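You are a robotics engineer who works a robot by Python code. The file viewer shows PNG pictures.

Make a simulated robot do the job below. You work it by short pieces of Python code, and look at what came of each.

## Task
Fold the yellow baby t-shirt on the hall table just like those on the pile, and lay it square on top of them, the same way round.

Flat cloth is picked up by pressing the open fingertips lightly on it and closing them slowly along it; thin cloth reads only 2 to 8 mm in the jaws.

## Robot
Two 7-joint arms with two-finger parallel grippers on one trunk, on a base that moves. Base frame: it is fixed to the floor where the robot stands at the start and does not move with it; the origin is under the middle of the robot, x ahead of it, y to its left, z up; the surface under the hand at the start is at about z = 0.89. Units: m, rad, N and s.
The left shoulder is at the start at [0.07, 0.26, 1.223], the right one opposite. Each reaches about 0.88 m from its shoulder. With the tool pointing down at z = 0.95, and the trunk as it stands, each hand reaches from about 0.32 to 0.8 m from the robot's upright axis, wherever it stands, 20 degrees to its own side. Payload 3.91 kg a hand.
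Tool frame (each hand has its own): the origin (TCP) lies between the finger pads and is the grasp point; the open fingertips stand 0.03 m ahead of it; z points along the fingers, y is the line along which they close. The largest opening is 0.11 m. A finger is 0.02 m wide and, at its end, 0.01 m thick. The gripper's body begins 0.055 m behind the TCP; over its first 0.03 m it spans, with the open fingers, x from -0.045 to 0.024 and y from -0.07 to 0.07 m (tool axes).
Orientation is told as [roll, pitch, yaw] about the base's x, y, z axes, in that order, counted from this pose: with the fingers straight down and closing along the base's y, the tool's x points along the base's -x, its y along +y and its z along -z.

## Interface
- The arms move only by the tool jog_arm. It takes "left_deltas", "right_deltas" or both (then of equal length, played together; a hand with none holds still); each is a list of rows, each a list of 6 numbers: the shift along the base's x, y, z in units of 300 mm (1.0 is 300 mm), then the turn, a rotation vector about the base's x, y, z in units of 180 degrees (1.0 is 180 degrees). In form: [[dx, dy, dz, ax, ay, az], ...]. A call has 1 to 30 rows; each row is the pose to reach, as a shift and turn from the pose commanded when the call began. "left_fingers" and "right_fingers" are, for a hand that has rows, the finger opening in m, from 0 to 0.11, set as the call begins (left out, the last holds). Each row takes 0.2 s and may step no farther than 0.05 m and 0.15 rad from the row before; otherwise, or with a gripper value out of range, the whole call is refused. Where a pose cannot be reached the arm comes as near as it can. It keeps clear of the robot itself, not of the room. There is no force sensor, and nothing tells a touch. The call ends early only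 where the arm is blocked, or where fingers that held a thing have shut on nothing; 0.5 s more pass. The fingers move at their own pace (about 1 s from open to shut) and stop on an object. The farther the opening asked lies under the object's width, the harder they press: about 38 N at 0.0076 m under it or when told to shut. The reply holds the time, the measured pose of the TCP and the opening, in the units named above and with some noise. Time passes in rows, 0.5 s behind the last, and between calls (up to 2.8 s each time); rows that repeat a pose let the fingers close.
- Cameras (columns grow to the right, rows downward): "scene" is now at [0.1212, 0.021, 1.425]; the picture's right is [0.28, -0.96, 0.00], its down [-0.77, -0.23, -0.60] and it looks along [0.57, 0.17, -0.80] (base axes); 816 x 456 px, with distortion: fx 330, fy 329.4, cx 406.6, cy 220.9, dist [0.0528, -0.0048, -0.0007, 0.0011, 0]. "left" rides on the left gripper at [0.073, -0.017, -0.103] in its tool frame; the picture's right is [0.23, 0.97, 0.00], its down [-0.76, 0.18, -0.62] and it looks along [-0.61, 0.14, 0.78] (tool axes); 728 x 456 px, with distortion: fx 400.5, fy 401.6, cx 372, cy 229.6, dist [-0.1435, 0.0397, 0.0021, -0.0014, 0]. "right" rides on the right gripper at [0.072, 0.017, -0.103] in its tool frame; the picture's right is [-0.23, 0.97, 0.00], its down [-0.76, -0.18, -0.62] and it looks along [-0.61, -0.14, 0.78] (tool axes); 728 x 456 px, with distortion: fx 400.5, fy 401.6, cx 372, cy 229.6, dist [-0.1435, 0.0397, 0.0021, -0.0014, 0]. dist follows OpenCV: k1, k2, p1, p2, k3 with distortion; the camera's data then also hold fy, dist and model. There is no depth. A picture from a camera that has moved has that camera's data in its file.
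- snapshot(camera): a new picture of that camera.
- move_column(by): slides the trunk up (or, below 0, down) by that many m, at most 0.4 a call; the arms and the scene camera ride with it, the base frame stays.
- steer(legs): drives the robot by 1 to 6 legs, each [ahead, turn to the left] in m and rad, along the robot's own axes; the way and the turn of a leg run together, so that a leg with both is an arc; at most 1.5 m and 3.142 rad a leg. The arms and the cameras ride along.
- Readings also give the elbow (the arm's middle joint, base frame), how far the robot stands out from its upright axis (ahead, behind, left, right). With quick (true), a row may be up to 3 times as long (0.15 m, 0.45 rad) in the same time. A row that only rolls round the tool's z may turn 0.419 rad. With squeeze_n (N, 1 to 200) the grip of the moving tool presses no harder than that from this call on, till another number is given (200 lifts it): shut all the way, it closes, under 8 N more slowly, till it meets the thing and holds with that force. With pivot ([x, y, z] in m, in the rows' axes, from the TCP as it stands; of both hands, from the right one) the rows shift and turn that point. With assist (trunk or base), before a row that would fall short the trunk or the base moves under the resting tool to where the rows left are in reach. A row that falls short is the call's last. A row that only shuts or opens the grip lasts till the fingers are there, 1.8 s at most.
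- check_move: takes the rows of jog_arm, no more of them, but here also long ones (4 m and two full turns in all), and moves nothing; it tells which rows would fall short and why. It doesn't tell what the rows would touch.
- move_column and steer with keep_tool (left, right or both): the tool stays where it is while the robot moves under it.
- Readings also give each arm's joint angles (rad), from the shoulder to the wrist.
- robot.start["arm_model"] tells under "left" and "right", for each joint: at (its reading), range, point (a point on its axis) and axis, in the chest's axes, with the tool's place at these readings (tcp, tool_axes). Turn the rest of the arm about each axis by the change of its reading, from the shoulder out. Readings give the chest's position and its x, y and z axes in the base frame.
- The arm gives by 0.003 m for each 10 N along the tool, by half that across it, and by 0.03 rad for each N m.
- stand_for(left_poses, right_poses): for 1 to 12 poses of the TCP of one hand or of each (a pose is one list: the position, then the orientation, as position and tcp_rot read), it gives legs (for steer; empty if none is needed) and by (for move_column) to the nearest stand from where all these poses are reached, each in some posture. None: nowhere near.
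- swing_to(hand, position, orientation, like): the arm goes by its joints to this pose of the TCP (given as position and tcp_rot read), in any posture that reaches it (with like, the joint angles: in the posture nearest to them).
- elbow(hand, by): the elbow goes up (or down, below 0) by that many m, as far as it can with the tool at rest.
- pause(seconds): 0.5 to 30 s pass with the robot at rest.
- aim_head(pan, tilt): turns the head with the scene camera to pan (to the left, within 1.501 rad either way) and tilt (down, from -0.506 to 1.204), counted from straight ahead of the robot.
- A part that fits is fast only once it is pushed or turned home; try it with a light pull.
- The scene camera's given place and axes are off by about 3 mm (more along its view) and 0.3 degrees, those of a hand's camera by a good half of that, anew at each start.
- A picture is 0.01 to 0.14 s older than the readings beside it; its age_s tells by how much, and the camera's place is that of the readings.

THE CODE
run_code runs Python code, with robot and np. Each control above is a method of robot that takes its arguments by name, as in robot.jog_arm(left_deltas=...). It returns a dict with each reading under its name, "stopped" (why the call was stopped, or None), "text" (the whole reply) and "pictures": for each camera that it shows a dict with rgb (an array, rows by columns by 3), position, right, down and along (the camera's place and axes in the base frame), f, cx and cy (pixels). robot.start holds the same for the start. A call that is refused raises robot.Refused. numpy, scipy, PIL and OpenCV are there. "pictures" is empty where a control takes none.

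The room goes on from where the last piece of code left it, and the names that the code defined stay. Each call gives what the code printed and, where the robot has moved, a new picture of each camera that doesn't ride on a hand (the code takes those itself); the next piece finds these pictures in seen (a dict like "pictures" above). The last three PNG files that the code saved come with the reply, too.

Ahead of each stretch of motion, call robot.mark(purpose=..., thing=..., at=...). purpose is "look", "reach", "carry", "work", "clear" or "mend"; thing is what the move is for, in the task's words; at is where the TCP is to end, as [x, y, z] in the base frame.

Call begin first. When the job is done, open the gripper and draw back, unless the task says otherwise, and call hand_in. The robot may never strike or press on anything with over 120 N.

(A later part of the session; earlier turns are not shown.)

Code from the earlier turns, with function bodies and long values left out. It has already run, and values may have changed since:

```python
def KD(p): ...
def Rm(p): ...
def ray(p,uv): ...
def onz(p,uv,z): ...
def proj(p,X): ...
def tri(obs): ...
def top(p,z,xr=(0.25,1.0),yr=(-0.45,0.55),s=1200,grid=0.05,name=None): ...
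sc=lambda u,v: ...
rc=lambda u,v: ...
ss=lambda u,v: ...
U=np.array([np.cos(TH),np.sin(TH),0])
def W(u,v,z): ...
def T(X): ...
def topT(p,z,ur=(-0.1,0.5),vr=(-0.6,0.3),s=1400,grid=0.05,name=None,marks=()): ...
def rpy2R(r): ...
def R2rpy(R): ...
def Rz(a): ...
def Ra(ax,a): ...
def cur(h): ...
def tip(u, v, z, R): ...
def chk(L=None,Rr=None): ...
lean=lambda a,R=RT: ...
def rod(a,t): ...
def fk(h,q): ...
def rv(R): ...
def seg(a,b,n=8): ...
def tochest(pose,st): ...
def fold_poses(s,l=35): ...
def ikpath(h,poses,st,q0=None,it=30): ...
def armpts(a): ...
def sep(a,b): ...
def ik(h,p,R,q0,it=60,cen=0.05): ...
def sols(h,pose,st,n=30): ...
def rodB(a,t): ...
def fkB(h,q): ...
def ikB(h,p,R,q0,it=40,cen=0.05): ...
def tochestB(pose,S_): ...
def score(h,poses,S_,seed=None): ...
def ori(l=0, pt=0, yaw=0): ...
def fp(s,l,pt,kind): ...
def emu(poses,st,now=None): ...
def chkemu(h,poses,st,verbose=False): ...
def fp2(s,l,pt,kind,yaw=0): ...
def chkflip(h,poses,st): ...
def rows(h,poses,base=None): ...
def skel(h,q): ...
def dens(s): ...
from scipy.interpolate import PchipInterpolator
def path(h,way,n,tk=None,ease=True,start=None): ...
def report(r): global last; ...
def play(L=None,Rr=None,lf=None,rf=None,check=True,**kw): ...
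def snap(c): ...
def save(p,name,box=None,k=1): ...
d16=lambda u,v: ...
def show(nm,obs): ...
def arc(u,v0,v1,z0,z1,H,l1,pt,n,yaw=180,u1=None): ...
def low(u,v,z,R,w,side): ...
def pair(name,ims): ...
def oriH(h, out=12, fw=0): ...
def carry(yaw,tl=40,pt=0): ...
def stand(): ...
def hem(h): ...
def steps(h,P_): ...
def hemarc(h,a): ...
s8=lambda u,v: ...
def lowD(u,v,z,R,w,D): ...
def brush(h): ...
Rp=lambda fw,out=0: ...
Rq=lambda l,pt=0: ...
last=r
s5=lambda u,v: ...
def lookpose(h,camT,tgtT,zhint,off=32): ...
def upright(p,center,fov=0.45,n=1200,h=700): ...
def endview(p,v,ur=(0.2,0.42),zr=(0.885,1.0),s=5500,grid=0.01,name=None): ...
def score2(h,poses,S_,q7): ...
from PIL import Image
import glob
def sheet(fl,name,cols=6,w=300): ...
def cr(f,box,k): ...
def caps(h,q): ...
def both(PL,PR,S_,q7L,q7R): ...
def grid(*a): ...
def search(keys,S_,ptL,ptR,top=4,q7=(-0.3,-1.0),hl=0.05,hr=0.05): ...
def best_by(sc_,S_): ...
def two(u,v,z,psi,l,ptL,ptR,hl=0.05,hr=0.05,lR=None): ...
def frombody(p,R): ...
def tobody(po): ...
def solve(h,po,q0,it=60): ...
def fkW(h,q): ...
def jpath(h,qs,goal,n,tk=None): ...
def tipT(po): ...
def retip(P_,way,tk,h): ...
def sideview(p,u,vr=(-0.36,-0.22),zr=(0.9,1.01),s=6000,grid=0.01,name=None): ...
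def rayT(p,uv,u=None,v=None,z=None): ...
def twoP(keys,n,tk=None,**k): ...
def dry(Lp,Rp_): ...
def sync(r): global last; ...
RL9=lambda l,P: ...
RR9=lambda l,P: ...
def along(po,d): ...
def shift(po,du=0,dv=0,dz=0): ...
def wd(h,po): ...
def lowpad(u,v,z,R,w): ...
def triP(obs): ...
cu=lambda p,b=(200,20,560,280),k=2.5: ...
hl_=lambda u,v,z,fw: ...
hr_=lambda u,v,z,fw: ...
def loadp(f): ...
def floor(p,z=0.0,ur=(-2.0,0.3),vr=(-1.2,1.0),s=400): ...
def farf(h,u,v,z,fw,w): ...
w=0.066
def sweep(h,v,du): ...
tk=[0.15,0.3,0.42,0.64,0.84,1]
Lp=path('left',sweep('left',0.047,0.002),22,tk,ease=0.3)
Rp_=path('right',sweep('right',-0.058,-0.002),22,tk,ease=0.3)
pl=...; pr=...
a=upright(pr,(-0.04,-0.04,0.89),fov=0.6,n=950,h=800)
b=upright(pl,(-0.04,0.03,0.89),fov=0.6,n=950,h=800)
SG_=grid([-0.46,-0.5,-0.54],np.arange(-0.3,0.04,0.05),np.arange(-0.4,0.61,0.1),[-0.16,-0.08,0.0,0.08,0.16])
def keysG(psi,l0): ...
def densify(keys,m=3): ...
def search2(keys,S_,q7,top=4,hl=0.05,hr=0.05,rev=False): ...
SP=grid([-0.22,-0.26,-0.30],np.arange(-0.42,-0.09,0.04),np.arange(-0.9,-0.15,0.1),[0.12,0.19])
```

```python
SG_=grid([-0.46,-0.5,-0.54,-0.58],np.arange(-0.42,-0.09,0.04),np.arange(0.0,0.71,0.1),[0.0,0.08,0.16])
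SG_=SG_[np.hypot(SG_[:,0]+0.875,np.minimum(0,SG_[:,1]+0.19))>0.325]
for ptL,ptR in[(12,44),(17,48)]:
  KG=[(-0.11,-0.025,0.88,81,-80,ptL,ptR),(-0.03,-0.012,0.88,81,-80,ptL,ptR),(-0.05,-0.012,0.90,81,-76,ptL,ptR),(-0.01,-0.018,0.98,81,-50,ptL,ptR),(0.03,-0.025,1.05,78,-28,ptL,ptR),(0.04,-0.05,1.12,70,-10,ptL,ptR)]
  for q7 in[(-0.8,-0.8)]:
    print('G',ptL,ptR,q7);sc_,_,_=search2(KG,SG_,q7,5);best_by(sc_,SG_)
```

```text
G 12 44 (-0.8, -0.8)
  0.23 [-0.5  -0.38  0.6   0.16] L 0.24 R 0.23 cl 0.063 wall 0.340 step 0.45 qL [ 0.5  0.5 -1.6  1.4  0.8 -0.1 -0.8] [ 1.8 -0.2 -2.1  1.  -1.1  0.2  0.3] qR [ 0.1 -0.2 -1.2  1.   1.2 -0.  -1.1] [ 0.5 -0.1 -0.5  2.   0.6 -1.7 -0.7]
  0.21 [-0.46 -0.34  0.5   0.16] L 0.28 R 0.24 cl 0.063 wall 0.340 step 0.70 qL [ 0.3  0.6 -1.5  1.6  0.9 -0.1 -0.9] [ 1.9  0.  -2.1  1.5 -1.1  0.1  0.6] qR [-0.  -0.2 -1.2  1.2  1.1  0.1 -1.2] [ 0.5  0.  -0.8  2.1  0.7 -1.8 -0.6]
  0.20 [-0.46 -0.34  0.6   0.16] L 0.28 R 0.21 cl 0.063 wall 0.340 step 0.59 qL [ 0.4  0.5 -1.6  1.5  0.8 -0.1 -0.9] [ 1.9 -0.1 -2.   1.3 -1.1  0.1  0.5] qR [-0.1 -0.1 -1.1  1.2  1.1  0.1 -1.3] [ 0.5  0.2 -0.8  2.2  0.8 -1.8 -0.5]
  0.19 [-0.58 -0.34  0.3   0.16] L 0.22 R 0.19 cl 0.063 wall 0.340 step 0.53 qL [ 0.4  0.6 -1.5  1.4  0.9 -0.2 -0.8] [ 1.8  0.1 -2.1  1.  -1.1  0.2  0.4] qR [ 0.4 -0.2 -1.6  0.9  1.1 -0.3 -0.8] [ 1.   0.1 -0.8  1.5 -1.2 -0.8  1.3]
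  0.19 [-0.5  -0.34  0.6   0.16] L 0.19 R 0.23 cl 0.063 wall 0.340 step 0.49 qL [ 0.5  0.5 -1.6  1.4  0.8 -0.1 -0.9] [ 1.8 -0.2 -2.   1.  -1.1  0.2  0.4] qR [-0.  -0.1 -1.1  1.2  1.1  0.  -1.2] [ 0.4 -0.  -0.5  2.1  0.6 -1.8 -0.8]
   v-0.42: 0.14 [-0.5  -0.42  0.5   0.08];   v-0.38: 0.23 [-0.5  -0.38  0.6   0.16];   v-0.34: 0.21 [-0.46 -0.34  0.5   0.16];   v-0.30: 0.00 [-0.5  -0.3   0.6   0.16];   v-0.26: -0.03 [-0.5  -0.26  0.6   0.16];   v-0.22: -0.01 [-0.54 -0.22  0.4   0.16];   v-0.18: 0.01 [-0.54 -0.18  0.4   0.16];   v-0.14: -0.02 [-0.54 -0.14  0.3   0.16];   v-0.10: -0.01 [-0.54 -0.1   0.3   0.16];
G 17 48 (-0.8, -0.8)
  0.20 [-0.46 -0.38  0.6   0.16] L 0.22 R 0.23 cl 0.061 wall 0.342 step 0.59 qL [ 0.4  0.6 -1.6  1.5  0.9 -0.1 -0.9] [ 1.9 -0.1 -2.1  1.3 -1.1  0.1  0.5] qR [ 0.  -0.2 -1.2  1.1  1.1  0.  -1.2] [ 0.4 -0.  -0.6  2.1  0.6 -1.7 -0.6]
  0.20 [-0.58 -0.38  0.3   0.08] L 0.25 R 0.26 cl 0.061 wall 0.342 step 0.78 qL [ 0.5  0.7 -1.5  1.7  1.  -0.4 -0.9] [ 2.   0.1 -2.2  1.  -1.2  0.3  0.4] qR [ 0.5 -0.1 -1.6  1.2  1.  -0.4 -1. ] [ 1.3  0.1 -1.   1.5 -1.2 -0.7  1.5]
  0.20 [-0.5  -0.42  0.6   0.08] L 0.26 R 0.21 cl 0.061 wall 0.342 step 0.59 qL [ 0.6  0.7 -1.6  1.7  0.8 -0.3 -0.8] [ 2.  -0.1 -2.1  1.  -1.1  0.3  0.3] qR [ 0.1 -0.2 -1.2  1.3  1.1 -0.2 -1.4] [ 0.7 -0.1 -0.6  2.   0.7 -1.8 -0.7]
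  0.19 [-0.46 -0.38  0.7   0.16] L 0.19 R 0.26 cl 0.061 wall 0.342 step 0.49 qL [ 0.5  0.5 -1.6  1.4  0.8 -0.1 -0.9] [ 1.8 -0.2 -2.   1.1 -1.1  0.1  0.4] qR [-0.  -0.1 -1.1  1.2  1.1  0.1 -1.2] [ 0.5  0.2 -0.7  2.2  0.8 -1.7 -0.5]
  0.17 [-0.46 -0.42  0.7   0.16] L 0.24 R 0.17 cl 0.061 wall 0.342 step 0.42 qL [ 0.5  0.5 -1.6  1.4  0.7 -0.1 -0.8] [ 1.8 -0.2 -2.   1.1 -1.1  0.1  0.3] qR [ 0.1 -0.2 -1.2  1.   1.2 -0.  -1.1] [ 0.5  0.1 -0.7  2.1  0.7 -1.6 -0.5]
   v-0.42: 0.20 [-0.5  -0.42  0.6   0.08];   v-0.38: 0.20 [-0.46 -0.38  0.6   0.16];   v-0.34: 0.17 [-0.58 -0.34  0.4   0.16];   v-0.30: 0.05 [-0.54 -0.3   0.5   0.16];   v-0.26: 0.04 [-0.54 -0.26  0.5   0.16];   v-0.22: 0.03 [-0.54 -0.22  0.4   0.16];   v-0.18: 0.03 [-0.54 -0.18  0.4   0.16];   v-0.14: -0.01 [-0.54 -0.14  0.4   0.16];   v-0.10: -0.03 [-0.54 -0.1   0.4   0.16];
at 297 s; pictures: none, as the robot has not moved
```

```python
SP=grid([-0.24,-0.28,-0.32],np.arange(-0.5,-0.05,0.04),np.arange(-1.0,-0.05,0.1),[0.1,0.16,0.2])
for ptL,ptR,le in[(17,48,20),(20,50,28)]:
    print('H',ptL,ptR,le)
    KH=[(0.304,-0.385,1.045,0,4,ptL,ptR),(0.304,-0.415,1.0,-1,le*0.6,ptL,ptR),(0.304,-0.438,0.972,-2,le,ptL,ptR)]
    sc_,qL,qR=search2(KH,SP,(0.3,1.8),8)
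    m_=SP[:,0]<-0.27;print('  further back');search2(KH,SP[m_],(0.3,1.8),5)
```

```text
H 17 48 20
  0.21 [-0.24 -0.5  -0.1   0.2 ] L 0.22 R 0.21 cl 0.061 wall 0.034 step 0.15 qL [ 1.7  0.3 -2.1  1.7 -1.1 -0.2 -0.1] [ 1.5 -0.1 -2.2  1.2 -1.3 -0.2 -0.1] qR [ 0.8 -0.2 -1.4  1.6 -0.7 -1.7  2.1] [ 1.   0.  -1.9  1.7 -0.  -1.3  2.2]
  0.21 [-0.24 -0.46 -0.2   0.2 ] L 0.21 R 0.23 cl 0.061 wall 0.034 step 0.15 qL [ 1.7  0.3 -2.1  1.7 -1.1 -0.3  0. ] [ 1.5 -0.1 -2.2  1.2 -1.3 -0.2 -0. ] qR [ 0.8 -0.2 -1.4  1.6 -0.7 -1.6  2.1] [ 1.   0.  -1.9  1.7  0.  -1.3  2.1]
  0.21 [-0.28 -0.42 -0.3   0.2 ] L 0.21 R 0.21 cl 0.061 wall 0.034 step 0.20 qL [ 1.7  0.3 -2.1  1.6 -1.1 -0.2 -0. ] [ 1.5 -0.1 -2.2  1.1 -1.3 -0.1 -0.2] qR [ 0.9 -0.2 -1.5  1.5 -0.8 -1.4  2.2] [ 0.9  0.1 -1.8  1.6 -0.  -1.1  1.9]
  0.20 [-0.24 -0.42 -0.3   0.2 ] L 0.20 R 0.24 cl 0.061 wall 0.034 step 0.18 qL [ 1.7  0.3 -2.2  1.8 -1.1 -0.3  0.1] [ 1.5 -0.1 -2.3  1.3 -1.3 -0.1  0. ] qR [ 0.8 -0.2 -1.4  1.6 -0.8 -1.5  2.1] [ 1.   0.1 -1.9  1.7  0.1 -1.2  1.9]
  0.20 [-0.28 -0.46 -0.2   0.2 ] L 0.21 R 0.20 cl 0.061 wall 0.034 step 0.18 qL [ 1.7  0.3 -2.1  1.6 -1.1 -0.2 -0.1] [ 1.5 -0.1 -2.2  1.  -1.3 -0.2 -0.2] qR [ 0.9 -0.2 -1.4  1.5 -0.8 -1.5  2.2] [ 0.9  0.  -1.8  1.6 -0.  -1.2  2. ]
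  0.20 [-0.28 -0.38 -0.4   0.2 ] L 0.20 R 0.21 cl 0.061 wall 0.034 step 0.20 qL [ 1.7  0.4 -2.2  1.6 -1.1 -0.2  0.1] [ 1.5 -0.  -2.2  1.1 -1.3 -0.1 -0.1] qR [ 1.  -0.2 -1.5  1.5 -0.8 -1.3  2.2] [ 0.9  0.1 -1.7  1.5 -0.1 -1.   1.8]
  0.20 [-0.24 -0.38 -0.4   0.2 ] L 0.20 R 0.25 cl 0.061 wall 0.034 step 0.21 qL [ 1.7  0.3 -2.2  1.8 -1.1 -0.3  0.2] [ 1.5 -0.  -2.3  1.3 -1.3 -0.1  0.1] qR [ 0.9 -0.2 -1.5  1.7 -0.9 -1.4  2.1] [ 0.9  0.1 -1.8  1.7  0.  -1.1  1.8]
  0.20 [-0.24 -0.34 -0.5   0.16] L 0.20 R 0.20 cl 0.061 wall 0.034 step 0.32 qL [ 1.8  0.4 -2.2  1.9 -1.2 -0.2  0.4] [ 1.6 -0.  -2.3  1.4 -1.3 -0.   0.2] qR [ 0.9 -0.2 -1.3  1.7 -1.2 -1.4  2.3] [ 0.9  0.1 -1.6  1.7 -0.2 -1.   1.8]
  further back
  0.21 [-0.28 -0.42 -0.3   0.2 ] L 0.21 R 0.21 cl 0.061 wall 0.034 step 0.20 qL [ 1.7  0.3 -2.1  1.6 -1.1 -0.2 -0. ] [ 1.5 -0.1 -2.2  1.1 -1.3 -0.1 -0.2] qR [ 0.9 -0.2 -1.5  1.5 -0.8 -1.4  2.2] [ 0.9  0.1 -1.8  1.6 -0.  -1.1  1.9]
  0.20 [-0.28 -0.46 -0.2   0.2 ] L 0.21 R 0.20 cl 0.061 wall 0.034 step 0.18 qL [ 1.7  0.3 -2.1  1.6 -1.1 -0.2 -0.1] [ 1.5 -0.1 -2.2  1.  -1.3 -0.2 -0.2] qR [ 0.9 -0.2 -1.4  1.5 -0.8 -1.5  2.2] [ 0.9  0.  -1.8  1.6 -0.  -1.2  2. ]
  0.20 [-0.28 -0.38 -0.4   0.2 ] L 0.20 R 0.21 cl 0.061 wall 0.034 step 0.20 qL [ 1.7  0.4 -2.2  1.6 -1.1 -0.2  0.1] [ 1.5 -0.  -2.2  1.1 -1.3 -0.1 -0.1] qR [ 1.  -0.2 -1.5  1.5 -0.8 -1.3  2.2] [ 0.9  0.1 -1.7  1.5 -0.1 -1.   1.8]
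  0.20 [-0.28 -0.34 -0.5   0.2 ] L 0.20 R 0.22 cl 0.061 wall 0.034 step 0.18 qL [ 1.7  0.4 -2.2  1.7 -1.1 -0.2  0.2] [ 1.5  0.  -2.3  1.1 -1.3 -0.1 -0. ] qR [ 1.1 -0.2 -1.6  1.5 -0.7 -1.2  2.1] [ 0.9  0.1 -1.6  1.5 -0.1 -0.9  1.7]
  0.19 [-0.28 -0.5  -0.1   0.2 ] L 0.22 R 0.19 cl 0.061 wall 0.034 step 0.17 qL [ 1.7  0.3 -2.1  1.5 -1.1 -0.2 -0.2] [ 1.4 -0.1 -2.2  1.  -1.2 -0.2 -0.4] qR [ 0.9 -0.2 -1.4  1.4 -0.8 -1.5  2.1] [ 0.9  0.  -1.8  1.6 -0.  -1.2  2.1]
H 20 50 28
  0.14 [-0.32 -0.46 -0.2   0.2 ] L 0.14 R 0.19 cl 0.058 wall 0.042 step 0.25 qL [ 1.6  0.3 -2.1  1.4 -1.1 -0.2 -0.2] [ 1.3 -0.2 -2.1  0.5 -1.3 -0.3 -0.6] qR [ 1.  -0.2 -1.5  1.4 -0.7 -1.3  2.2] [ 0.9  0.1 -1.8  1.5  0.1 -1.   1.9]
  0.13 [-0.24 -0.42 -0.4   0.16] L 0.13 R 0.15 cl 0.058 wall 0.042 step 0.18 qL [ 1.8  0.4 -2.2  2.  -1.2 -0.3  0.3] [ 1.6 -0.1 -2.4  1.4 -1.3 -0.1  0.2] qR [ 0.8 -0.2 -1.4  1.6 -0.8 -1.5  1.9] [ 0.9  0.  -1.8  1.7  0.1 -1.1  1.8]
  0.13 [-0.24 -0.46 -0.3   0.2 ] L 0.13 R 0.14 cl 0.058 wall 0.042 step 0.21 qL [ 1.7  0.4 -2.2  1.9 -1.1 -0.4  0.1] [ 1.5 -0.1 -2.3  1.3 -1.3 -0.2  0.1] qR [ 0.9 -0.3 -1.5  1.5 -0.7 -1.5  2.1] [ 0.9  0.  -2.   1.6  0.3 -1.1  1.8]
  0.13 [-0.28 -0.42 -0.4   0.2 ] L 0.13 R 0.13 cl 0.058 wall 0.042 step 0.21 qL [ 1.7  0.5 -2.2  1.8 -1.1 -0.3  0.1] [ 1.5 -0.  -2.3  1.1 -1.3 -0.1 -0. ] qR [ 1.  -0.3 -1.6  1.4 -0.6 -1.3  2.1] [ 0.8  0.  -1.7  1.5  0.1 -0.9  1.7]
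  0.13 [-0.24 -0.38 -0.5   0.16] L 0.13 R 0.16 cl 0.058 wall 0.042 step 0.23 qL [ 1.8  0.5 -2.2  2.  -1.2 -0.3  0.4] [ 1.6 -0.  -2.4  1.4 -1.3 -0.   0.3] qR [ 0.9 -0.2 -1.4  1.7 -0.9 -1.4  2. ] [ 0.9  0.1 -1.7  1.7  0.  -1.   1.8]
  0.13 [-0.24 -0.3  -0.8   0.2 ] L 0.13 R 0.13 cl 0.058 wall 0.021 step 0.13 qL [ 1.7  0.6 -2.3  2.  -1.2 -0.4  0.6] [ 1.5  0.2 -2.4  1.4 -1.3 -0.   0.4] qR [ 1.  -0.3 -1.7  1.5 -0.5 -1.1  1.7] [ 0.7 -0.1 -1.5  1.4 -0.2 -0.6  1.5]
  0.13 [-0.24 -0.42 -0.4   0.2 ] L 0.13 R 0.16 cl 0.058 wall 0.042 step 0.23 qL [ 1.7  0.4 -2.2  1.9 -1.1 -0.4  0.3] [ 1.5 -0.1 -2.4  1.3 -1.3 -0.1  0.1] qR [ 0.9 -0.2 -1.6  1.6 -0.7 -1.4  2.1] [ 0.9  0.  -1.9  1.6  0.2 -1.   1.7]
  0.13 [-0.24 -0.5  -0.1   0.16] L 0.13 R 0.20 cl 0.058 wall 0.042 step 0.18 qL [ 1.8  0.3 -2.1  1.8 -1.1 -0.3 -0. ] [ 1.6 -0.2 -2.3  1.2 -1.3 -0.1 -0.1] qR [ 0.8 -0.2 -1.3  1.7 -0.7 -1.7  2. ] [ 1.1  0.  -2.   1.8  0.1 -1.4  2.3]
  further back
  0.14 [-0.32 -0.46 -0.2   0.2 ] L 0.14 R 0.19 cl 0.058 wall 0.042 step 0.25 qL [ 1.6  0.3 -2.1  1.4 -1.1 -0.2 -0.2] [ 1.3 -0.2 -2.1  0.5 -1.3 -0.3 -0.6] qR [ 1.  -0.2 -1.5  1.4 -0.7 -1.3  2.2] [ 0.9  0.1 -1.8  1.5  0.1 -1.   1.9]
  0.13 [-0.28 -0.42 -0.4   0.2 ] L 0.13 R 0.13 cl 0.058 wall 0.042 step 0.21 qL [ 1.7  0.5 -2.2  1.8 -1.1 -0.3  0.1] [ 1.5 -0.  -2.3  1.1 -1.3 -0.1 -0. ] qR [ 1.  -0.3 -1.6  1.4 -0.6 -1.3  2.1] [ 0.8  0.  -1.7  1.5  0.1 -0.9  1.7]
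  0.13 [-0.28 -0.5  -0.1   0.2 ] L 0.13 R 0.20 cl 0.058 wall 0.042 step 0.19 qL [ 1.7  0.3 -2.1  1.5 -1.1 -0.3 -0.2] [ 1.4 -0.2 -2.2  0.9 -1.3 -0.3 -0.4] qR [ 0.9 -0.2 -1.4  1.5 -0.7 -1.5  2.2] [ 1.   0.1 -1.9  1.6  0.3 -1.2  2. ]
  0.13 [-0.28 -0.5  -0.1   0.16] L 0.13 R 0.19 cl 0.058 wall 0.042 step 0.15 qL [ 1.8  0.3 -2.1  1.6 -1.1 -0.2 -0.2] [ 1.5 -0.2 -2.3  1.  -1.3 -0.2 -0.3] qR [ 0.8 -0.2 -1.3  1.5 -0.7 -1.6  2. ] [ 1.   0.1 -1.9  1.7  0.1 -1.2  2.1]
  0.13 [-0.28 -0.38 -0.5   0.2 ] L 0.13 R 0.14 cl 0.058 wall 0.042 step 0.20 qL [ 1.7  0.5 -2.2  1.8 -1.1 -0.3  0.2] [ 1.5 -0.  -2.3  1.1 -1.3 -0.1  0. ] qR [ 1.  -0.3 -1.6  1.5 -0.6 -1.2  2. ] [ 0.8  0.  -1.6  1.5  0.  -0.8  1.7]
at 297 s; pictures: none, as the robot has not moved
```

```python
print(last['stands out'],T(np.array(last['left_elbow'])).round(2),T(np.array(last['right_elbow'])).round(2),last['trunk travel left (down, up)'])
sc_f=sorted(glob.glob('pics/*_scene.png'))
p192=[loadp(f) for f in sc_f if 520<=int(f[5:8])<=530][0]
print('leg foot R',rayT(p192,(513,336),z=0.0),'L',rayT(p192,(347,350),z=0.0),'rack foot',rayT(p192,(236,349),z=0.0))
ft=rayT(p192,(236,349),z=0.0);print('rack post top',rayT(p192,(106,289),v=ft[1]))
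print('rack rear foot',rayT(pr,(533,82),z=0.0));f2=rayT(pr,(533,82),z=0.0);print(' top',rayT(pr,(693,217),v=f2[1]))
p=loadp('pics/397_right.png');c_=rayT(p,(633,122),z=0);print('cabinet corner',c_,rayT(p,(727,172),v=c_[1]),rayT(p,(727,172),u=c_[0]))
sheet(sorted(glob.glob('pics/*_left.png')+glob.glob('pics/*_right.png'))[:36],'e.png')
```

```text
[0.52, 0.28, 0.4, 0.38] [0.09 0.3  1.27] [ 0.08 -0.32  1.27] [-0.813, 0.127]
leg foot R [ 0.0048 -0.5088  0.    ] L [0.0044 0.2127 0.    ] rack foot [0.0522 0.6807 0.    ]
rack post top [0.0476 0.6807 0.7137]
rack rear foot [-0.8864  0.6857  0.    ]
 top [-0.8892  0.6857  0.7028]
cabinet corner [-0.879  -0.1825  0.    ] [-1.5576 -0.1825 -0.1301] [-0.879  -0.2352  0.4122]
at 297 s; pictures: e.png
```

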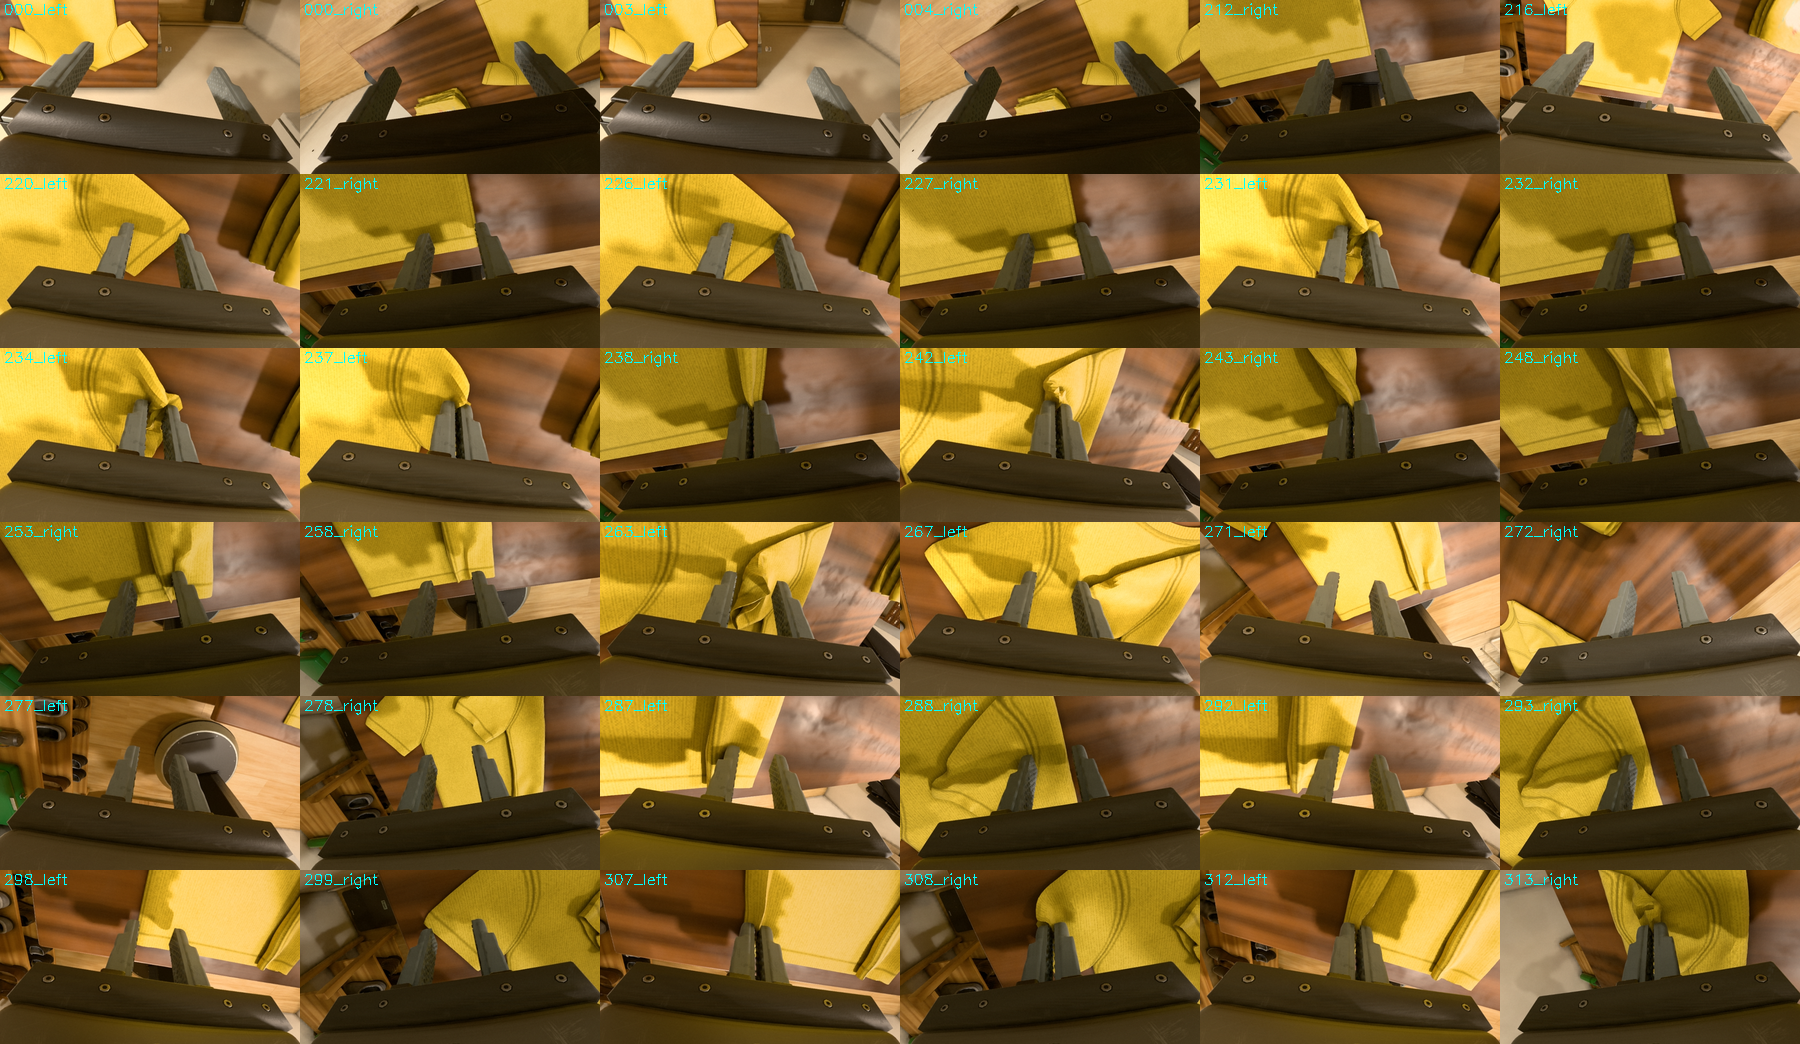

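```python
def chain(SGs,SHs,ptL,ptR,le,verbose=True):
    now=stand()
    KG=[(-0.125,-0.03,0.885,81,-80,ptL,ptR),(-0.03,-0.012,0.88,81,-80,ptL,ptR),(-0.05,-0.012,0.90,81,-76,ptL,ptR),(-0.01,-0.018,0.98,81,-50,ptL,ptR),(0.025,-0.03,1.05,78,-28,ptL+1,ptR+1),(0.02,-0.08,1.12,68,-10,ptL+2,ptR+2)]
    KH=[(0.27,-0.385,1.12,4,-4,ptL+3,ptR+3),(0.304,-0.385,1.045,0,4,ptL+4,ptR+4),(0.304,-0.415,1.0,-1,le*0.6,ptL+4,ptR+4),(0.304,-0.438,0.972,-2,le,ptL+4,ptR+4),(0.304,-0.485,0.968,-2,le-5,ptL+4,ptR+4)]
    out={}
    for j,(h,sd) in enumerate((('left',[0.5,0.5,-1.6,1.4,0.8,-0.1,-0.8]),('right',[0.1,-0.2,-1.2,1.,1.1,0.,-1.1]))):
        G_=emu([two(*k)[j] for k in densify(KG,2)],SGs,now);H_=emu([two(*k)[j] for k in KH],SHs,now)
        q,e,mg=solve(h,G_[0],sd)
        out[h]=jpath(h,[q],G_[0],10)+G_[1:]+H_
    t=robot.check_move(left_deltas=rows('left',out['left']),right_deltas=rows('right',out['right']))['text']
    print(SGs,SHs,ptL,ptR,le,'|',t.replace('with assist the robot looks for a place from which the rows are in reach','')[:420]);return out
for SGs in[(-0.5,-0.38,0.6,0.19),(-0.48,-0.36,0.55,0.16),(-0.56,-0.36,0.35,0.16)]:
    chain(SGs,(-0.305,-0.385,-0.38,0.19),13,44,20)
```

```text
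(-0.5, -0.38, 0.6, 0.19) (-0.305, -0.385, -0.38, 0.19) 13 44 20 | left hand would fall short: row 2, 3 (row 2: the arm would meet the other arm; short by 0.012 m and 0.052 rad; another posture of the arm reaches the last pose; )
right hand would fall short: row 2, 3, 20 (row 2: the arm would meet the other arm; short by 0.012 m and 0.052 rad; another posture of the arm reaches the last pose; )
(-0.48, -0.36, 0.55, 0.16) (-0.305, -0.385, -0.38, 0.19) 13 44 20 | left hand would fall short: row 3 (row 3: the arm would meet the other arm; short by 0.044 m and 0.244 rad; another posture of the arm reaches the last pose; )
right hand would fall short: row 3 (row 3: the arm would meet the other arm; short by 0.081 m and 0.349 rad; another posture of the arm reaches the last pose; )
(-0.56, -0.36, 0.35, 0.16) (-0.305, -0.385, -0.38, 0.19) 13 44 20 | right hand would fall short: row 19 (row 19: the arm would meet the robot's body; short by 0.019 m and 0.087 rad; another posture of the arm reaches the last pose; )
at 298 s; pictures: scene
```

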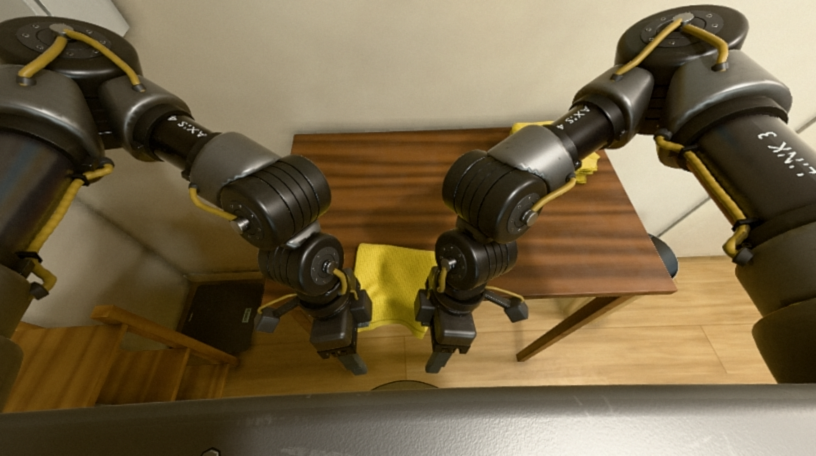

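```python
def follow(h,poses,S_,q0):
    q=np.tile(np.array(q0,float),(len(S_),1));ms=[];qs=[]
    for i,po in enumerate(poses):
        p,R=tochestB(po,S_);q,e,mg,ps_=ikB(h,p,R,q,it=35 if i==0 else 14)
        mg=np.minimum(mg,3.0-np.abs(q[:,6]));ms.append(np.where(e<0.002,mg,-e));qs.append(q)
    return np.array(ms).T,np.stack(qs,1)
SG_=grid([-0.44,-0.48,-0.52,-0.56],np.arange(-0.42,-0.25,0.04),np.arange(0.3,0.91,0.1),[0.02,0.1,0.19])
ptL,ptR=13,44
for l0 in(-72,-80):
    KG=[(-0.115,-0.03,0.885,81,l0,ptL,ptR),(-0.03,-0.012,0.88,81,l0,ptL,ptR),(-0.05,-0.012,0.90,81,l0+4,ptL,ptR),(-0.01,-0.018,0.98,81,-50,ptL,ptR),(0.025,-0.03,1.05,78,-28,ptL+1,ptR+1),(0.02,-0.06,1.12,68,-10,ptL+2,ptR+2)]
    PP=[two(*k) for k in densify(KG)]
    mL,qL=follow('left',[p[0] for p in PP],SG_,[0.5,0.5,-1.6,1.4,0.8,-0.1,-0.8])
    mR,qR=follow('right',[p[1] for p in PP][::-1],SG_,[1.3,0.0,-1.5,1.7,-0.8,-1.0,1.9])
    sL=np.abs(np.diff(qL,axis=1)).max((1,2));sR=np.abs(np.diff(qR,axis=1)).max((1,2))
    sc_=np.minimum(mL.min(1),mR.min(1))-0.2*np.maximum(0,np.maximum(sL,sR)-0.5)
    print(l0)
    for i in np.argsort(-sc_)[:7]: print('  %.2f'%sc_[i],SG_[i].round(2),'L %.2f R %.2f steps %.2f %.2f'%(mL[i].min(),mR[i].min(),sL[i],sR[i]),qL[i,0].round(1),'qR',qR[i,-1].round(1),qR[i,-4].round(1),qR[i,0].round(1))
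```

```text
-72
  0.24 [-0.56 -0.42  0.5   0.02] L 0.24 R 0.24 steps 0.39 0.18 [ 0.7  0.8 -1.5  1.9  0.5 -0.6 -0.7] qR [ 1.2 -0.2 -2.1  1.6 -0.5 -1.7  1.2] [ 1.4 -0.2 -2.3  1.5 -0.4 -1.4  1.3] [ 1.9  0.3 -1.7  1.8 -1.  -0.4  2.3]
  0.20 [-0.56 -0.38  0.5   0.02] L 0.20 R 0.20 steps 0.47 0.20 [ 0.7  0.7 -1.5  1.9  0.6 -0.7 -0.8] qR [ 1.2 -0.1 -2.1  1.7 -0.7 -1.8  1.4] [ 1.4 -0.1 -2.3  1.6 -0.7 -1.5  1.6] [ 1.9  0.4 -1.7  1.9 -1.  -0.4  2.3]
  0.19 [-0.52 -0.42  0.5   0.02] L 0.33 R 0.19 steps 0.44 0.30 [ 0.7  0.9 -1.5  2.   0.6 -0.6 -0.8] qR [ 1.2 -0.2 -2.   1.6 -0.6 -1.8  1.3] [ 1.3 -0.2 -2.2  1.5 -0.6 -1.5  1.4] [ 1.9  0.2 -1.8  1.9 -1.  -0.4  2.4]
  0.18 [-0.56 -0.38  0.4   0.02] L 0.29 R 0.18 steps 0.53 0.18 [ 0.6  0.8 -1.5  2.   0.7 -0.7 -0.9] qR [ 1.3 -0.2 -2.2  1.7 -0.5 -1.7  1.3] [ 1.4 -0.2 -2.4  1.5 -0.3 -1.4  1.3] [ 1.9  0.3 -1.7  1.8 -1.  -0.4  2.2]
  0.18 [-0.52 -0.42  0.6   0.1 ] L 0.27 R 0.18 steps 0.38 0.18 [ 0.6  0.7 -1.5  1.7  0.5 -0.4 -0.8] qR [ 1.1 -0.2 -2.2  1.4 -0.7 -1.8  1.5] [ 1.2 -0.2 -2.4  1.3 -0.5 -1.5  1.5] [ 1.8  0.3 -1.8  2.  -1.  -0.6  2.4]
  0.16 [-0.56 -0.42  0.4   0.1 ] L 0.27 R 0.16 steps 0.42 0.27 [ 0.6  0.8 -1.5  1.7  0.6 -0.4 -0.8] qR [ 0.7 -0.2 -2.1  1.1  1.2 -1.  -0.6] [ 0.9 -0.2 -2.2  1.   0.8 -1.1  0.1] [ 1.6  0.2 -1.6  1.6 -1.  -0.6  2. ]
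  0.16 [-0.56 -0.38  0.4   0.19] L 0.16 R 0.18 steps 0.39 0.28 [ 0.4  0.6 -1.5  1.4  0.7 -0.3 -0.8] qR [ 0.5 -0.2 -1.9  0.8  1.1 -0.6 -0.4] [ 0.6 -0.2 -2.   0.5  0.9 -0.6 -0.1] [ 1.4  0.3 -1.5  1.7 -0.8 -0.7  1.8]
-80
  0.17 [-0.56 -0.42  0.5   0.02] L 0.24 R 0.17 steps 0.50 0.22 [ 0.7  0.8 -1.5  1.8  0.6 -0.4 -0.8] qR [ 1.2 -0.2 -2.2  1.5 -0.6 -1.8  1.3] [ 1.4 -0.2 -2.4  1.4 -0.5 -1.5  1.4] [ 1.9  0.3 -1.7  1.8 -1.  -0.4  2.3]
  0.13 [-0.52 -0.42  0.6   0.1 ] L 0.27 R 0.13 steps 0.47 0.18 [ 0.6  0.6 -1.5  1.6  0.6 -0.2 -0.8] qR [ 1.  -0.2 -2.3  1.3 -0.7 -1.8  1.5] [ 1.2 -0.3 -2.4  1.2 -0.6 -1.6  1.6] [ 1.8  0.3 -1.8  2.  -1.  -0.6  2.4]
  0.12 [-0.52 -0.42  0.5   0.02] L 0.33 R 0.13 steps 0.54 0.32 [ 0.6  0.8 -1.5  1.9  0.7 -0.4 -0.8] qR [ 1.1 -0.2 -2.1  1.6 -0.7 -1.9  1.3] [ 1.3 -0.3 -2.3  1.4 -0.7 -1.6  1.4] [ 1.9  0.2 -1.8  1.9 -1.  -0.4  2.4]
  0.10 [-0.56 -0.38  0.5   0.02] L 0.20 R 0.11 steps 0.57 0.25 [ 0.6  0.7 -1.5  1.9  0.7 -0.5 -0.9] qR [ 1.2 -0.1 -2.1  1.7 -0.8 -1.9  1.4] [ 1.3 -0.2 -2.3  1.5 -0.8 -1.6  1.6] [ 1.9  0.4 -1.7  1.9 -1.  -0.4  2.3]
  0.09 [-0.56 -0.34  0.4   0.19] L 0.12 R 0.22 steps 0.64 0.40 [ 0.3  0.5 -1.4  1.3  0.8 -0.1 -0.8] qR [ 0.3 -0.1 -1.7  0.8  1.2 -0.4 -0.7] [ 0.5 -0.2 -1.9  0.5  1.  -0.5 -0.3] [ 1.4  0.4 -1.5  1.8 -0.8 -0.7  1.8]
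  0.09 [-0.56 -0.26  0.4   0.19] L 0.09 R 0.28 steps 0.37 0.45 [ 0.3  0.3 -1.4  1.3  0.9 -0.1 -1. ] qR [ 0.1  0.1 -1.3  1.2  1.  -0.  -1. ] [ 0.3  0.1 -1.5  1.   1.  -0.2 -0.8] [ 1.3  0.6 -1.5  2.  -0.8 -0.7  1.8]
  0.09 [-0.56 -0.34  0.5   0.19] L 0.09 R 0.23 steps 0.47 0.45 [ 0.4  0.4 -1.5  1.3  0.8 -0.1 -0.8] qR [ 0.3 -0.1 -1.6  0.9  1.2 -0.3 -0.8] [ 0.5 -0.1 -1.8  0.7  1.1 -0.5 -0.4] [ 1.4  0.5 -1.6  1.9 -0.9 -0.8  1.9]
at 298 s; pictures: none, as the robot has not moved
```

```python
import inspect, types
g=globals()
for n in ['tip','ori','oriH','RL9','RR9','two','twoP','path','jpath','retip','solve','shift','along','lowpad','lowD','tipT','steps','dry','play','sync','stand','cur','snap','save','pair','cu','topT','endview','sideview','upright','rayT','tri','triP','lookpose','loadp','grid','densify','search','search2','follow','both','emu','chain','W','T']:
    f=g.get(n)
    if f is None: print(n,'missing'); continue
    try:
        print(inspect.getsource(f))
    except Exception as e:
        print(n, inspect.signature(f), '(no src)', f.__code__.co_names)
print(stand())
```

```text
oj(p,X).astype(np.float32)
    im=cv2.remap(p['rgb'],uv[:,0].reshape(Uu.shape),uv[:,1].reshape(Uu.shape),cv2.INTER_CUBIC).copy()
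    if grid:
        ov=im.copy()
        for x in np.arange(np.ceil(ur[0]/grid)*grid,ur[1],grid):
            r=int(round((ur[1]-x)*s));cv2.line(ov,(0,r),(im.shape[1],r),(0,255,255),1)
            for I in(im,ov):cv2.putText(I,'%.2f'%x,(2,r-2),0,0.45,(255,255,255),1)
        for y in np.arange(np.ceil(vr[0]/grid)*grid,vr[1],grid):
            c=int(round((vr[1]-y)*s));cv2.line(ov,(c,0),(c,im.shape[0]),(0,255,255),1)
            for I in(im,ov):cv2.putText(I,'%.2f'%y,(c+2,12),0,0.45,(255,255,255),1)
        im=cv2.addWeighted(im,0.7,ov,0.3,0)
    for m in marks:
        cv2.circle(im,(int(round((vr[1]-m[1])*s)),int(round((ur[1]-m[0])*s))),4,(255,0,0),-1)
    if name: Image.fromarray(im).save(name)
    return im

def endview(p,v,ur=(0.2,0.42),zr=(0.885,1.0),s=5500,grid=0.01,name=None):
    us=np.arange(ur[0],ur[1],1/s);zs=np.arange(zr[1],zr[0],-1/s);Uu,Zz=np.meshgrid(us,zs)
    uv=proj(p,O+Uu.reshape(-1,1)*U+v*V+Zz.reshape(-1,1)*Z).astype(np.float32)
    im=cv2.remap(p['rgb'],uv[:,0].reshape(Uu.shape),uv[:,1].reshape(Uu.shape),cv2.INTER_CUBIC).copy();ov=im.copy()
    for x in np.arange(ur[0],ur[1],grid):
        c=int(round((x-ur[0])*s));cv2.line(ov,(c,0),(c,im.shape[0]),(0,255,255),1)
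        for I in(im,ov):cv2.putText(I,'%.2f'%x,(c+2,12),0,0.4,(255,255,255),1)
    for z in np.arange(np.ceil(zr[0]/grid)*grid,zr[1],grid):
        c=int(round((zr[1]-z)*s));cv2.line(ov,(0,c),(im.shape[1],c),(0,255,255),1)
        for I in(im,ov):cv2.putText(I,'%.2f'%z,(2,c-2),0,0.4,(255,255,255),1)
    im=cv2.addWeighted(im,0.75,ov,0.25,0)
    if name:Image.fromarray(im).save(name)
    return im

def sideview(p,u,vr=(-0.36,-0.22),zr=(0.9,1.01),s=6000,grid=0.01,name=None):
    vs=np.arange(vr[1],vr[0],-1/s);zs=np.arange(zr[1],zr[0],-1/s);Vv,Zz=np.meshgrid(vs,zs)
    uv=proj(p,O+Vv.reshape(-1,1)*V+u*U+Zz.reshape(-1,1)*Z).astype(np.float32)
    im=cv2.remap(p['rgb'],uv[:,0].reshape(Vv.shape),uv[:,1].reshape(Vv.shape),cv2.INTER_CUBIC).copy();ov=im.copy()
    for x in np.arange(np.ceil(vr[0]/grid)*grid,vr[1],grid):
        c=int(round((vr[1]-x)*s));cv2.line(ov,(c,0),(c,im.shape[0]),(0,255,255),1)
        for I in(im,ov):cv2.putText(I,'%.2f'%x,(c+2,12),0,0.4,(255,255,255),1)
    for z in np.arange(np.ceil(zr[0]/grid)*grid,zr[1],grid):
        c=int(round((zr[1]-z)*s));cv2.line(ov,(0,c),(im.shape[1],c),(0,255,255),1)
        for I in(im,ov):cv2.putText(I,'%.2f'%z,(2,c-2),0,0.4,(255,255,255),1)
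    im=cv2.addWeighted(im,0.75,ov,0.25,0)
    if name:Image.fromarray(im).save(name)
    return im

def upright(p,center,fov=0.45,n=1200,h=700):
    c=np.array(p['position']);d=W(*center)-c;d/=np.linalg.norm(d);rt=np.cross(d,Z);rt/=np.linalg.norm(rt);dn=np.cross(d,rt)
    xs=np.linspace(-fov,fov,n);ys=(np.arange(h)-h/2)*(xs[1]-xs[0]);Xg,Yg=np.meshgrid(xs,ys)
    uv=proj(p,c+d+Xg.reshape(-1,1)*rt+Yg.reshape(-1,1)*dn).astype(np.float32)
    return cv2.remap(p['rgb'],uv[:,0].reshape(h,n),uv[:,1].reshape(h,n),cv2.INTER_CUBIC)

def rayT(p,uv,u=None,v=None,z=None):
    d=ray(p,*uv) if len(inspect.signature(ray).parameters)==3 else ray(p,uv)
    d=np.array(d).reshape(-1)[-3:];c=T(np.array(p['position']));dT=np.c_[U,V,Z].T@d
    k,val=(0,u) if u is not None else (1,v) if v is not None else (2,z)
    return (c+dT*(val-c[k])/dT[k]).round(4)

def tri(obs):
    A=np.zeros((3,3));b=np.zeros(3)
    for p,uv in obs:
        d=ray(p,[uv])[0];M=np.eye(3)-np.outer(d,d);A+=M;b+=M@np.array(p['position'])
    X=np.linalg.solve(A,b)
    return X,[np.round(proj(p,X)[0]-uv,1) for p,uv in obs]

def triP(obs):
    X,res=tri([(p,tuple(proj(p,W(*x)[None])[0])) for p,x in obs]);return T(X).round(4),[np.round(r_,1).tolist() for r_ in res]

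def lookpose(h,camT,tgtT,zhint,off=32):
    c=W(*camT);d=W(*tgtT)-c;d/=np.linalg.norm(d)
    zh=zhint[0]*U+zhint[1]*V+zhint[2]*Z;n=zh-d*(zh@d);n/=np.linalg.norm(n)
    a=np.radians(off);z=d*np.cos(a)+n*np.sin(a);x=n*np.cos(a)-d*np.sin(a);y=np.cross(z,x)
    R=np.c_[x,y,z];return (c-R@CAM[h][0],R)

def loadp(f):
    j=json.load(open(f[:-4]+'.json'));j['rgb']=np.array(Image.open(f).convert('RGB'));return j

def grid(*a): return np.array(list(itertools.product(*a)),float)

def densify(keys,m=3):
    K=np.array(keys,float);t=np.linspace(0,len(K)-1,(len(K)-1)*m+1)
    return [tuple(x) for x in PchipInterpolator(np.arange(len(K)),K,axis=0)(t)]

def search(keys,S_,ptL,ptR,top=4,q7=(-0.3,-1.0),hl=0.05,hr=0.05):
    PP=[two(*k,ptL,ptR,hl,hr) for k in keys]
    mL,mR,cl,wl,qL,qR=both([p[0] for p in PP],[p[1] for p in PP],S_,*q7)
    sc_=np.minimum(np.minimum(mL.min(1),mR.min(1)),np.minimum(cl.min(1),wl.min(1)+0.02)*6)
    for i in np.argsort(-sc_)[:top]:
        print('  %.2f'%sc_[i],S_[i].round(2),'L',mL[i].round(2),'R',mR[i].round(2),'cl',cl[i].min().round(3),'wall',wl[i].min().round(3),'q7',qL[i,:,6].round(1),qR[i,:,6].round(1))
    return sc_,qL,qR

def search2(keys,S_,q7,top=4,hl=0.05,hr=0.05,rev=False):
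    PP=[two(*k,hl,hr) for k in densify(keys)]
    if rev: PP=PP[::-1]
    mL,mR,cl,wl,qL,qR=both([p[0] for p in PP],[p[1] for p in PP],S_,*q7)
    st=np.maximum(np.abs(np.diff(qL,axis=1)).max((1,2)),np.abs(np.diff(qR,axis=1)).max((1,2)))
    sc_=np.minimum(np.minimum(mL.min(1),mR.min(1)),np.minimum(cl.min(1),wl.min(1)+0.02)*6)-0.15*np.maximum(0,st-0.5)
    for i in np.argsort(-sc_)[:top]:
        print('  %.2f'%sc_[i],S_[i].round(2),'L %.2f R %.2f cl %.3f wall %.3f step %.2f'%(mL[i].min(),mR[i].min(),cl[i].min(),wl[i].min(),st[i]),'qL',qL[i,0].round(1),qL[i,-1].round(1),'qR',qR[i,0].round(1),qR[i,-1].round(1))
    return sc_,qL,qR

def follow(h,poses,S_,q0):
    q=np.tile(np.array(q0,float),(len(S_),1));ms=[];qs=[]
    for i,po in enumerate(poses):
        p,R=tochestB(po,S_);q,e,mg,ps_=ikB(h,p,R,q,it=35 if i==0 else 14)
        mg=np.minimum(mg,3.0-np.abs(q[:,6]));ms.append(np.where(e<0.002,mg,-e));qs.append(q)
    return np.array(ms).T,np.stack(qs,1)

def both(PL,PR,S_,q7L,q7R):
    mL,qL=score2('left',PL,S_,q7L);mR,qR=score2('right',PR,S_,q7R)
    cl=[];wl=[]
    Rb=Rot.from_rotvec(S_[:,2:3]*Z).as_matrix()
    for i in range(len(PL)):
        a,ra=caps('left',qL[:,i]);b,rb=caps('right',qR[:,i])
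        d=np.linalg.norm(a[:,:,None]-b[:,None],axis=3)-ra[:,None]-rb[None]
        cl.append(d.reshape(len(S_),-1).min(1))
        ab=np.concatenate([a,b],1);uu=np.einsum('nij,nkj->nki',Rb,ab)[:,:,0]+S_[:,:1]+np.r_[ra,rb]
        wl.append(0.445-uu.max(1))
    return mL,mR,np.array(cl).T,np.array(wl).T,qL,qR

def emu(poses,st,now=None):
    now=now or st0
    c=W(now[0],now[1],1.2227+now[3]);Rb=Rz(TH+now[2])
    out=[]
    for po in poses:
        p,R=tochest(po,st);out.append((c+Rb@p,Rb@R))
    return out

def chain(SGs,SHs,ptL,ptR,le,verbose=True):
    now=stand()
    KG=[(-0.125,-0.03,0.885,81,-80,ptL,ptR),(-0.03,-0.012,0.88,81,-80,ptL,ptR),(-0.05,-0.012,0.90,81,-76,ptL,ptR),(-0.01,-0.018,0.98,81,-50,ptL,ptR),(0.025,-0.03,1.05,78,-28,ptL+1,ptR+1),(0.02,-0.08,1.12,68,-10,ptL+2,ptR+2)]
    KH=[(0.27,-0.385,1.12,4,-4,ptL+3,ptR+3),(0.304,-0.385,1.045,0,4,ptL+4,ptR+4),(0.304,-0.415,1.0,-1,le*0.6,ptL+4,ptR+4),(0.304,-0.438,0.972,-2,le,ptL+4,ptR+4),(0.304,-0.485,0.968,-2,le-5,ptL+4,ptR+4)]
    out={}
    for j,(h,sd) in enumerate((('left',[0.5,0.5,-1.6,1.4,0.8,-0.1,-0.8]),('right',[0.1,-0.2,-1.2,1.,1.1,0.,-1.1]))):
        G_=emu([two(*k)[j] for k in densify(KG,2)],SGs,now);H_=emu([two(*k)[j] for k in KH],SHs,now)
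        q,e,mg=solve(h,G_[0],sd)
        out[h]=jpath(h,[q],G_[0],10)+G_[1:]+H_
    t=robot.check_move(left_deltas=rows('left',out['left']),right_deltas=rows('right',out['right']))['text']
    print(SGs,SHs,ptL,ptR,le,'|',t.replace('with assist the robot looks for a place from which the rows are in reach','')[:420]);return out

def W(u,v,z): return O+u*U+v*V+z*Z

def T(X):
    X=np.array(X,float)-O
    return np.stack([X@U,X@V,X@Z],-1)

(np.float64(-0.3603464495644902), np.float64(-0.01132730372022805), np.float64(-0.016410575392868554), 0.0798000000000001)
at 298 s; pictures: none, as the robot has not moved
```

```python
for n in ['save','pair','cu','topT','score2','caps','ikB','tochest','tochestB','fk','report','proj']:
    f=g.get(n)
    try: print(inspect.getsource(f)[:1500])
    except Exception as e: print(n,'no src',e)
ps=snap('scene'); Image.fromarray(ps['rgb']).resize((1632,912),Image.LANCZOS).save('s.png')
```

```text
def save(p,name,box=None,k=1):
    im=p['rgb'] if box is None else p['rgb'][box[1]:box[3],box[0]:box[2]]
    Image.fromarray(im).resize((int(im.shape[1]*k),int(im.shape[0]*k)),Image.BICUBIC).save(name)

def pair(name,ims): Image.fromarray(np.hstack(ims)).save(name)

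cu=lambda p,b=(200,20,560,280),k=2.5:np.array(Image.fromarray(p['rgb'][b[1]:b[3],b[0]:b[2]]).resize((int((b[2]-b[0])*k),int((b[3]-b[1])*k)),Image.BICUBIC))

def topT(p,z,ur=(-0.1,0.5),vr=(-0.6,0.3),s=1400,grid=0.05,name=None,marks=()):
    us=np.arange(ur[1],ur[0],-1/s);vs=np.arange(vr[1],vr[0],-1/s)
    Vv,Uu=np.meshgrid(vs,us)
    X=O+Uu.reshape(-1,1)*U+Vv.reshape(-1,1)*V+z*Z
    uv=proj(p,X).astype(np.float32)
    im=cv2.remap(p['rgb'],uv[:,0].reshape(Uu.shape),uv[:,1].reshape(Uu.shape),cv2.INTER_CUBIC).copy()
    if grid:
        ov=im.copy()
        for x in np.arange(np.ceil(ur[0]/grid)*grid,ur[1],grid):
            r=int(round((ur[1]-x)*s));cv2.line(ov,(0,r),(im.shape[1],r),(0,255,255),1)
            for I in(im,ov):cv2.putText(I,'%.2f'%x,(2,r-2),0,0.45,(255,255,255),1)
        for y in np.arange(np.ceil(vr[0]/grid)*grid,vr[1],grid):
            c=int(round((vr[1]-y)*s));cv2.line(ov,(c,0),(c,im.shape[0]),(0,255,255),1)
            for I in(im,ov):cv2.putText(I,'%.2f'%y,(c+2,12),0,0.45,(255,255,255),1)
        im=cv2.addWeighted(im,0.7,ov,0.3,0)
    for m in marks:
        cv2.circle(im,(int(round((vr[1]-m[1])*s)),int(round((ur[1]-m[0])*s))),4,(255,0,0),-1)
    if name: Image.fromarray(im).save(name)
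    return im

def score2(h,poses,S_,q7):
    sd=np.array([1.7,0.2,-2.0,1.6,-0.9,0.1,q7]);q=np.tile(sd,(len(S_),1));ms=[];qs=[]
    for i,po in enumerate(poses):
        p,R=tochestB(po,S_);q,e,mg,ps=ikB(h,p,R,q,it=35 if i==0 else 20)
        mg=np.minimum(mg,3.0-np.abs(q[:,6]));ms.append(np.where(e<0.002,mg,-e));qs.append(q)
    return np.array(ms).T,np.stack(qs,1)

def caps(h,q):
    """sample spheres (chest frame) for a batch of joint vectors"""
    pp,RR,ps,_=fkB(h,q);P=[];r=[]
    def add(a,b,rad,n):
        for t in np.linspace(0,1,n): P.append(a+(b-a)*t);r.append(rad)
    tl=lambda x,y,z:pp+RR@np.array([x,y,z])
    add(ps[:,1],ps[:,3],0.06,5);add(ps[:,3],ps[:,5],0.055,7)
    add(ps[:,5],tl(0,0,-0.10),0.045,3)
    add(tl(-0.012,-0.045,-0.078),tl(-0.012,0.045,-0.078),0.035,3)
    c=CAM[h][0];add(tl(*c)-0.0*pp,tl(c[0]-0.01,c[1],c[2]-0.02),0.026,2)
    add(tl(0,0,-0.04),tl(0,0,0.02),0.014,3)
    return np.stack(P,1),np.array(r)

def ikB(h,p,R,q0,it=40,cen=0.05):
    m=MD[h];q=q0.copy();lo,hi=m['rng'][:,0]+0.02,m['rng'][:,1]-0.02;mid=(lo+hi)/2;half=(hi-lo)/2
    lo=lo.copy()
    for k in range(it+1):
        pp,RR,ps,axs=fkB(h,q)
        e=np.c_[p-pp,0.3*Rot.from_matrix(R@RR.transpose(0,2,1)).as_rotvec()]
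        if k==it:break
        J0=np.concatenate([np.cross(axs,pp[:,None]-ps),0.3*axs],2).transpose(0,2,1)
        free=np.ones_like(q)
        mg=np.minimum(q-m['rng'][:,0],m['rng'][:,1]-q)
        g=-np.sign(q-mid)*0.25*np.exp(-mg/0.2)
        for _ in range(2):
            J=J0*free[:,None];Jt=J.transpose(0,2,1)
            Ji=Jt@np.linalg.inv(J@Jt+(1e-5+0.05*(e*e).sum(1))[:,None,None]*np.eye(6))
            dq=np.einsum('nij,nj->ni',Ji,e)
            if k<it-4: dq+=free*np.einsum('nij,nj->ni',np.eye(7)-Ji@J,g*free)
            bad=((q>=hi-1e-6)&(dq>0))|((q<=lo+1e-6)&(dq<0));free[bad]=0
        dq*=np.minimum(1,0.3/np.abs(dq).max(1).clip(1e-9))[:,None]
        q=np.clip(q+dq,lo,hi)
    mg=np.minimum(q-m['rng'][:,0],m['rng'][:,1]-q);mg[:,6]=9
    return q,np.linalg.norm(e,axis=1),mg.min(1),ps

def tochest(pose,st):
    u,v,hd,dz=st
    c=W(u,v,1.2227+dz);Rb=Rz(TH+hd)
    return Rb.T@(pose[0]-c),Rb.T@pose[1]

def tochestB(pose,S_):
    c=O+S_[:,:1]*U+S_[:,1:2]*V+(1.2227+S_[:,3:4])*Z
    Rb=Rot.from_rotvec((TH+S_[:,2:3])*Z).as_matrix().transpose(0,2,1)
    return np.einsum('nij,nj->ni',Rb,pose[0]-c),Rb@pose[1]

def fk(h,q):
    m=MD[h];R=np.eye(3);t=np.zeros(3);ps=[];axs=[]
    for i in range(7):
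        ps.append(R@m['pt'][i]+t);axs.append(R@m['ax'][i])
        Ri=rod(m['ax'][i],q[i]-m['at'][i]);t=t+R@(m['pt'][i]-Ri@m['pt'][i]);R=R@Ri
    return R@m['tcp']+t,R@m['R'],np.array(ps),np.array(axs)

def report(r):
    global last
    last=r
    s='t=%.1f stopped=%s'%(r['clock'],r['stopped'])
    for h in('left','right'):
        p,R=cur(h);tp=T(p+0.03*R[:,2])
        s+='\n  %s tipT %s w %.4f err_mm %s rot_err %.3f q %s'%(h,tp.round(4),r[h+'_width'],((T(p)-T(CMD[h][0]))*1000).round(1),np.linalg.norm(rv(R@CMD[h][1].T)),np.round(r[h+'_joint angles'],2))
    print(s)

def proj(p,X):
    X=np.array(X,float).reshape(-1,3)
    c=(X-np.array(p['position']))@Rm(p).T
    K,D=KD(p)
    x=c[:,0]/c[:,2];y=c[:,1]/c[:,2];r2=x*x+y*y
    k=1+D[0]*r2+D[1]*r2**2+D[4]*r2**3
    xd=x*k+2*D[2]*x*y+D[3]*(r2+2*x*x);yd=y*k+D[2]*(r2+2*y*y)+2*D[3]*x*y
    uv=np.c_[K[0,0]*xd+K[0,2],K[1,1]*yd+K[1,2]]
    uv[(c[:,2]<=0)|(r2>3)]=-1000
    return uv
at 298 s; pictures: s.png
```

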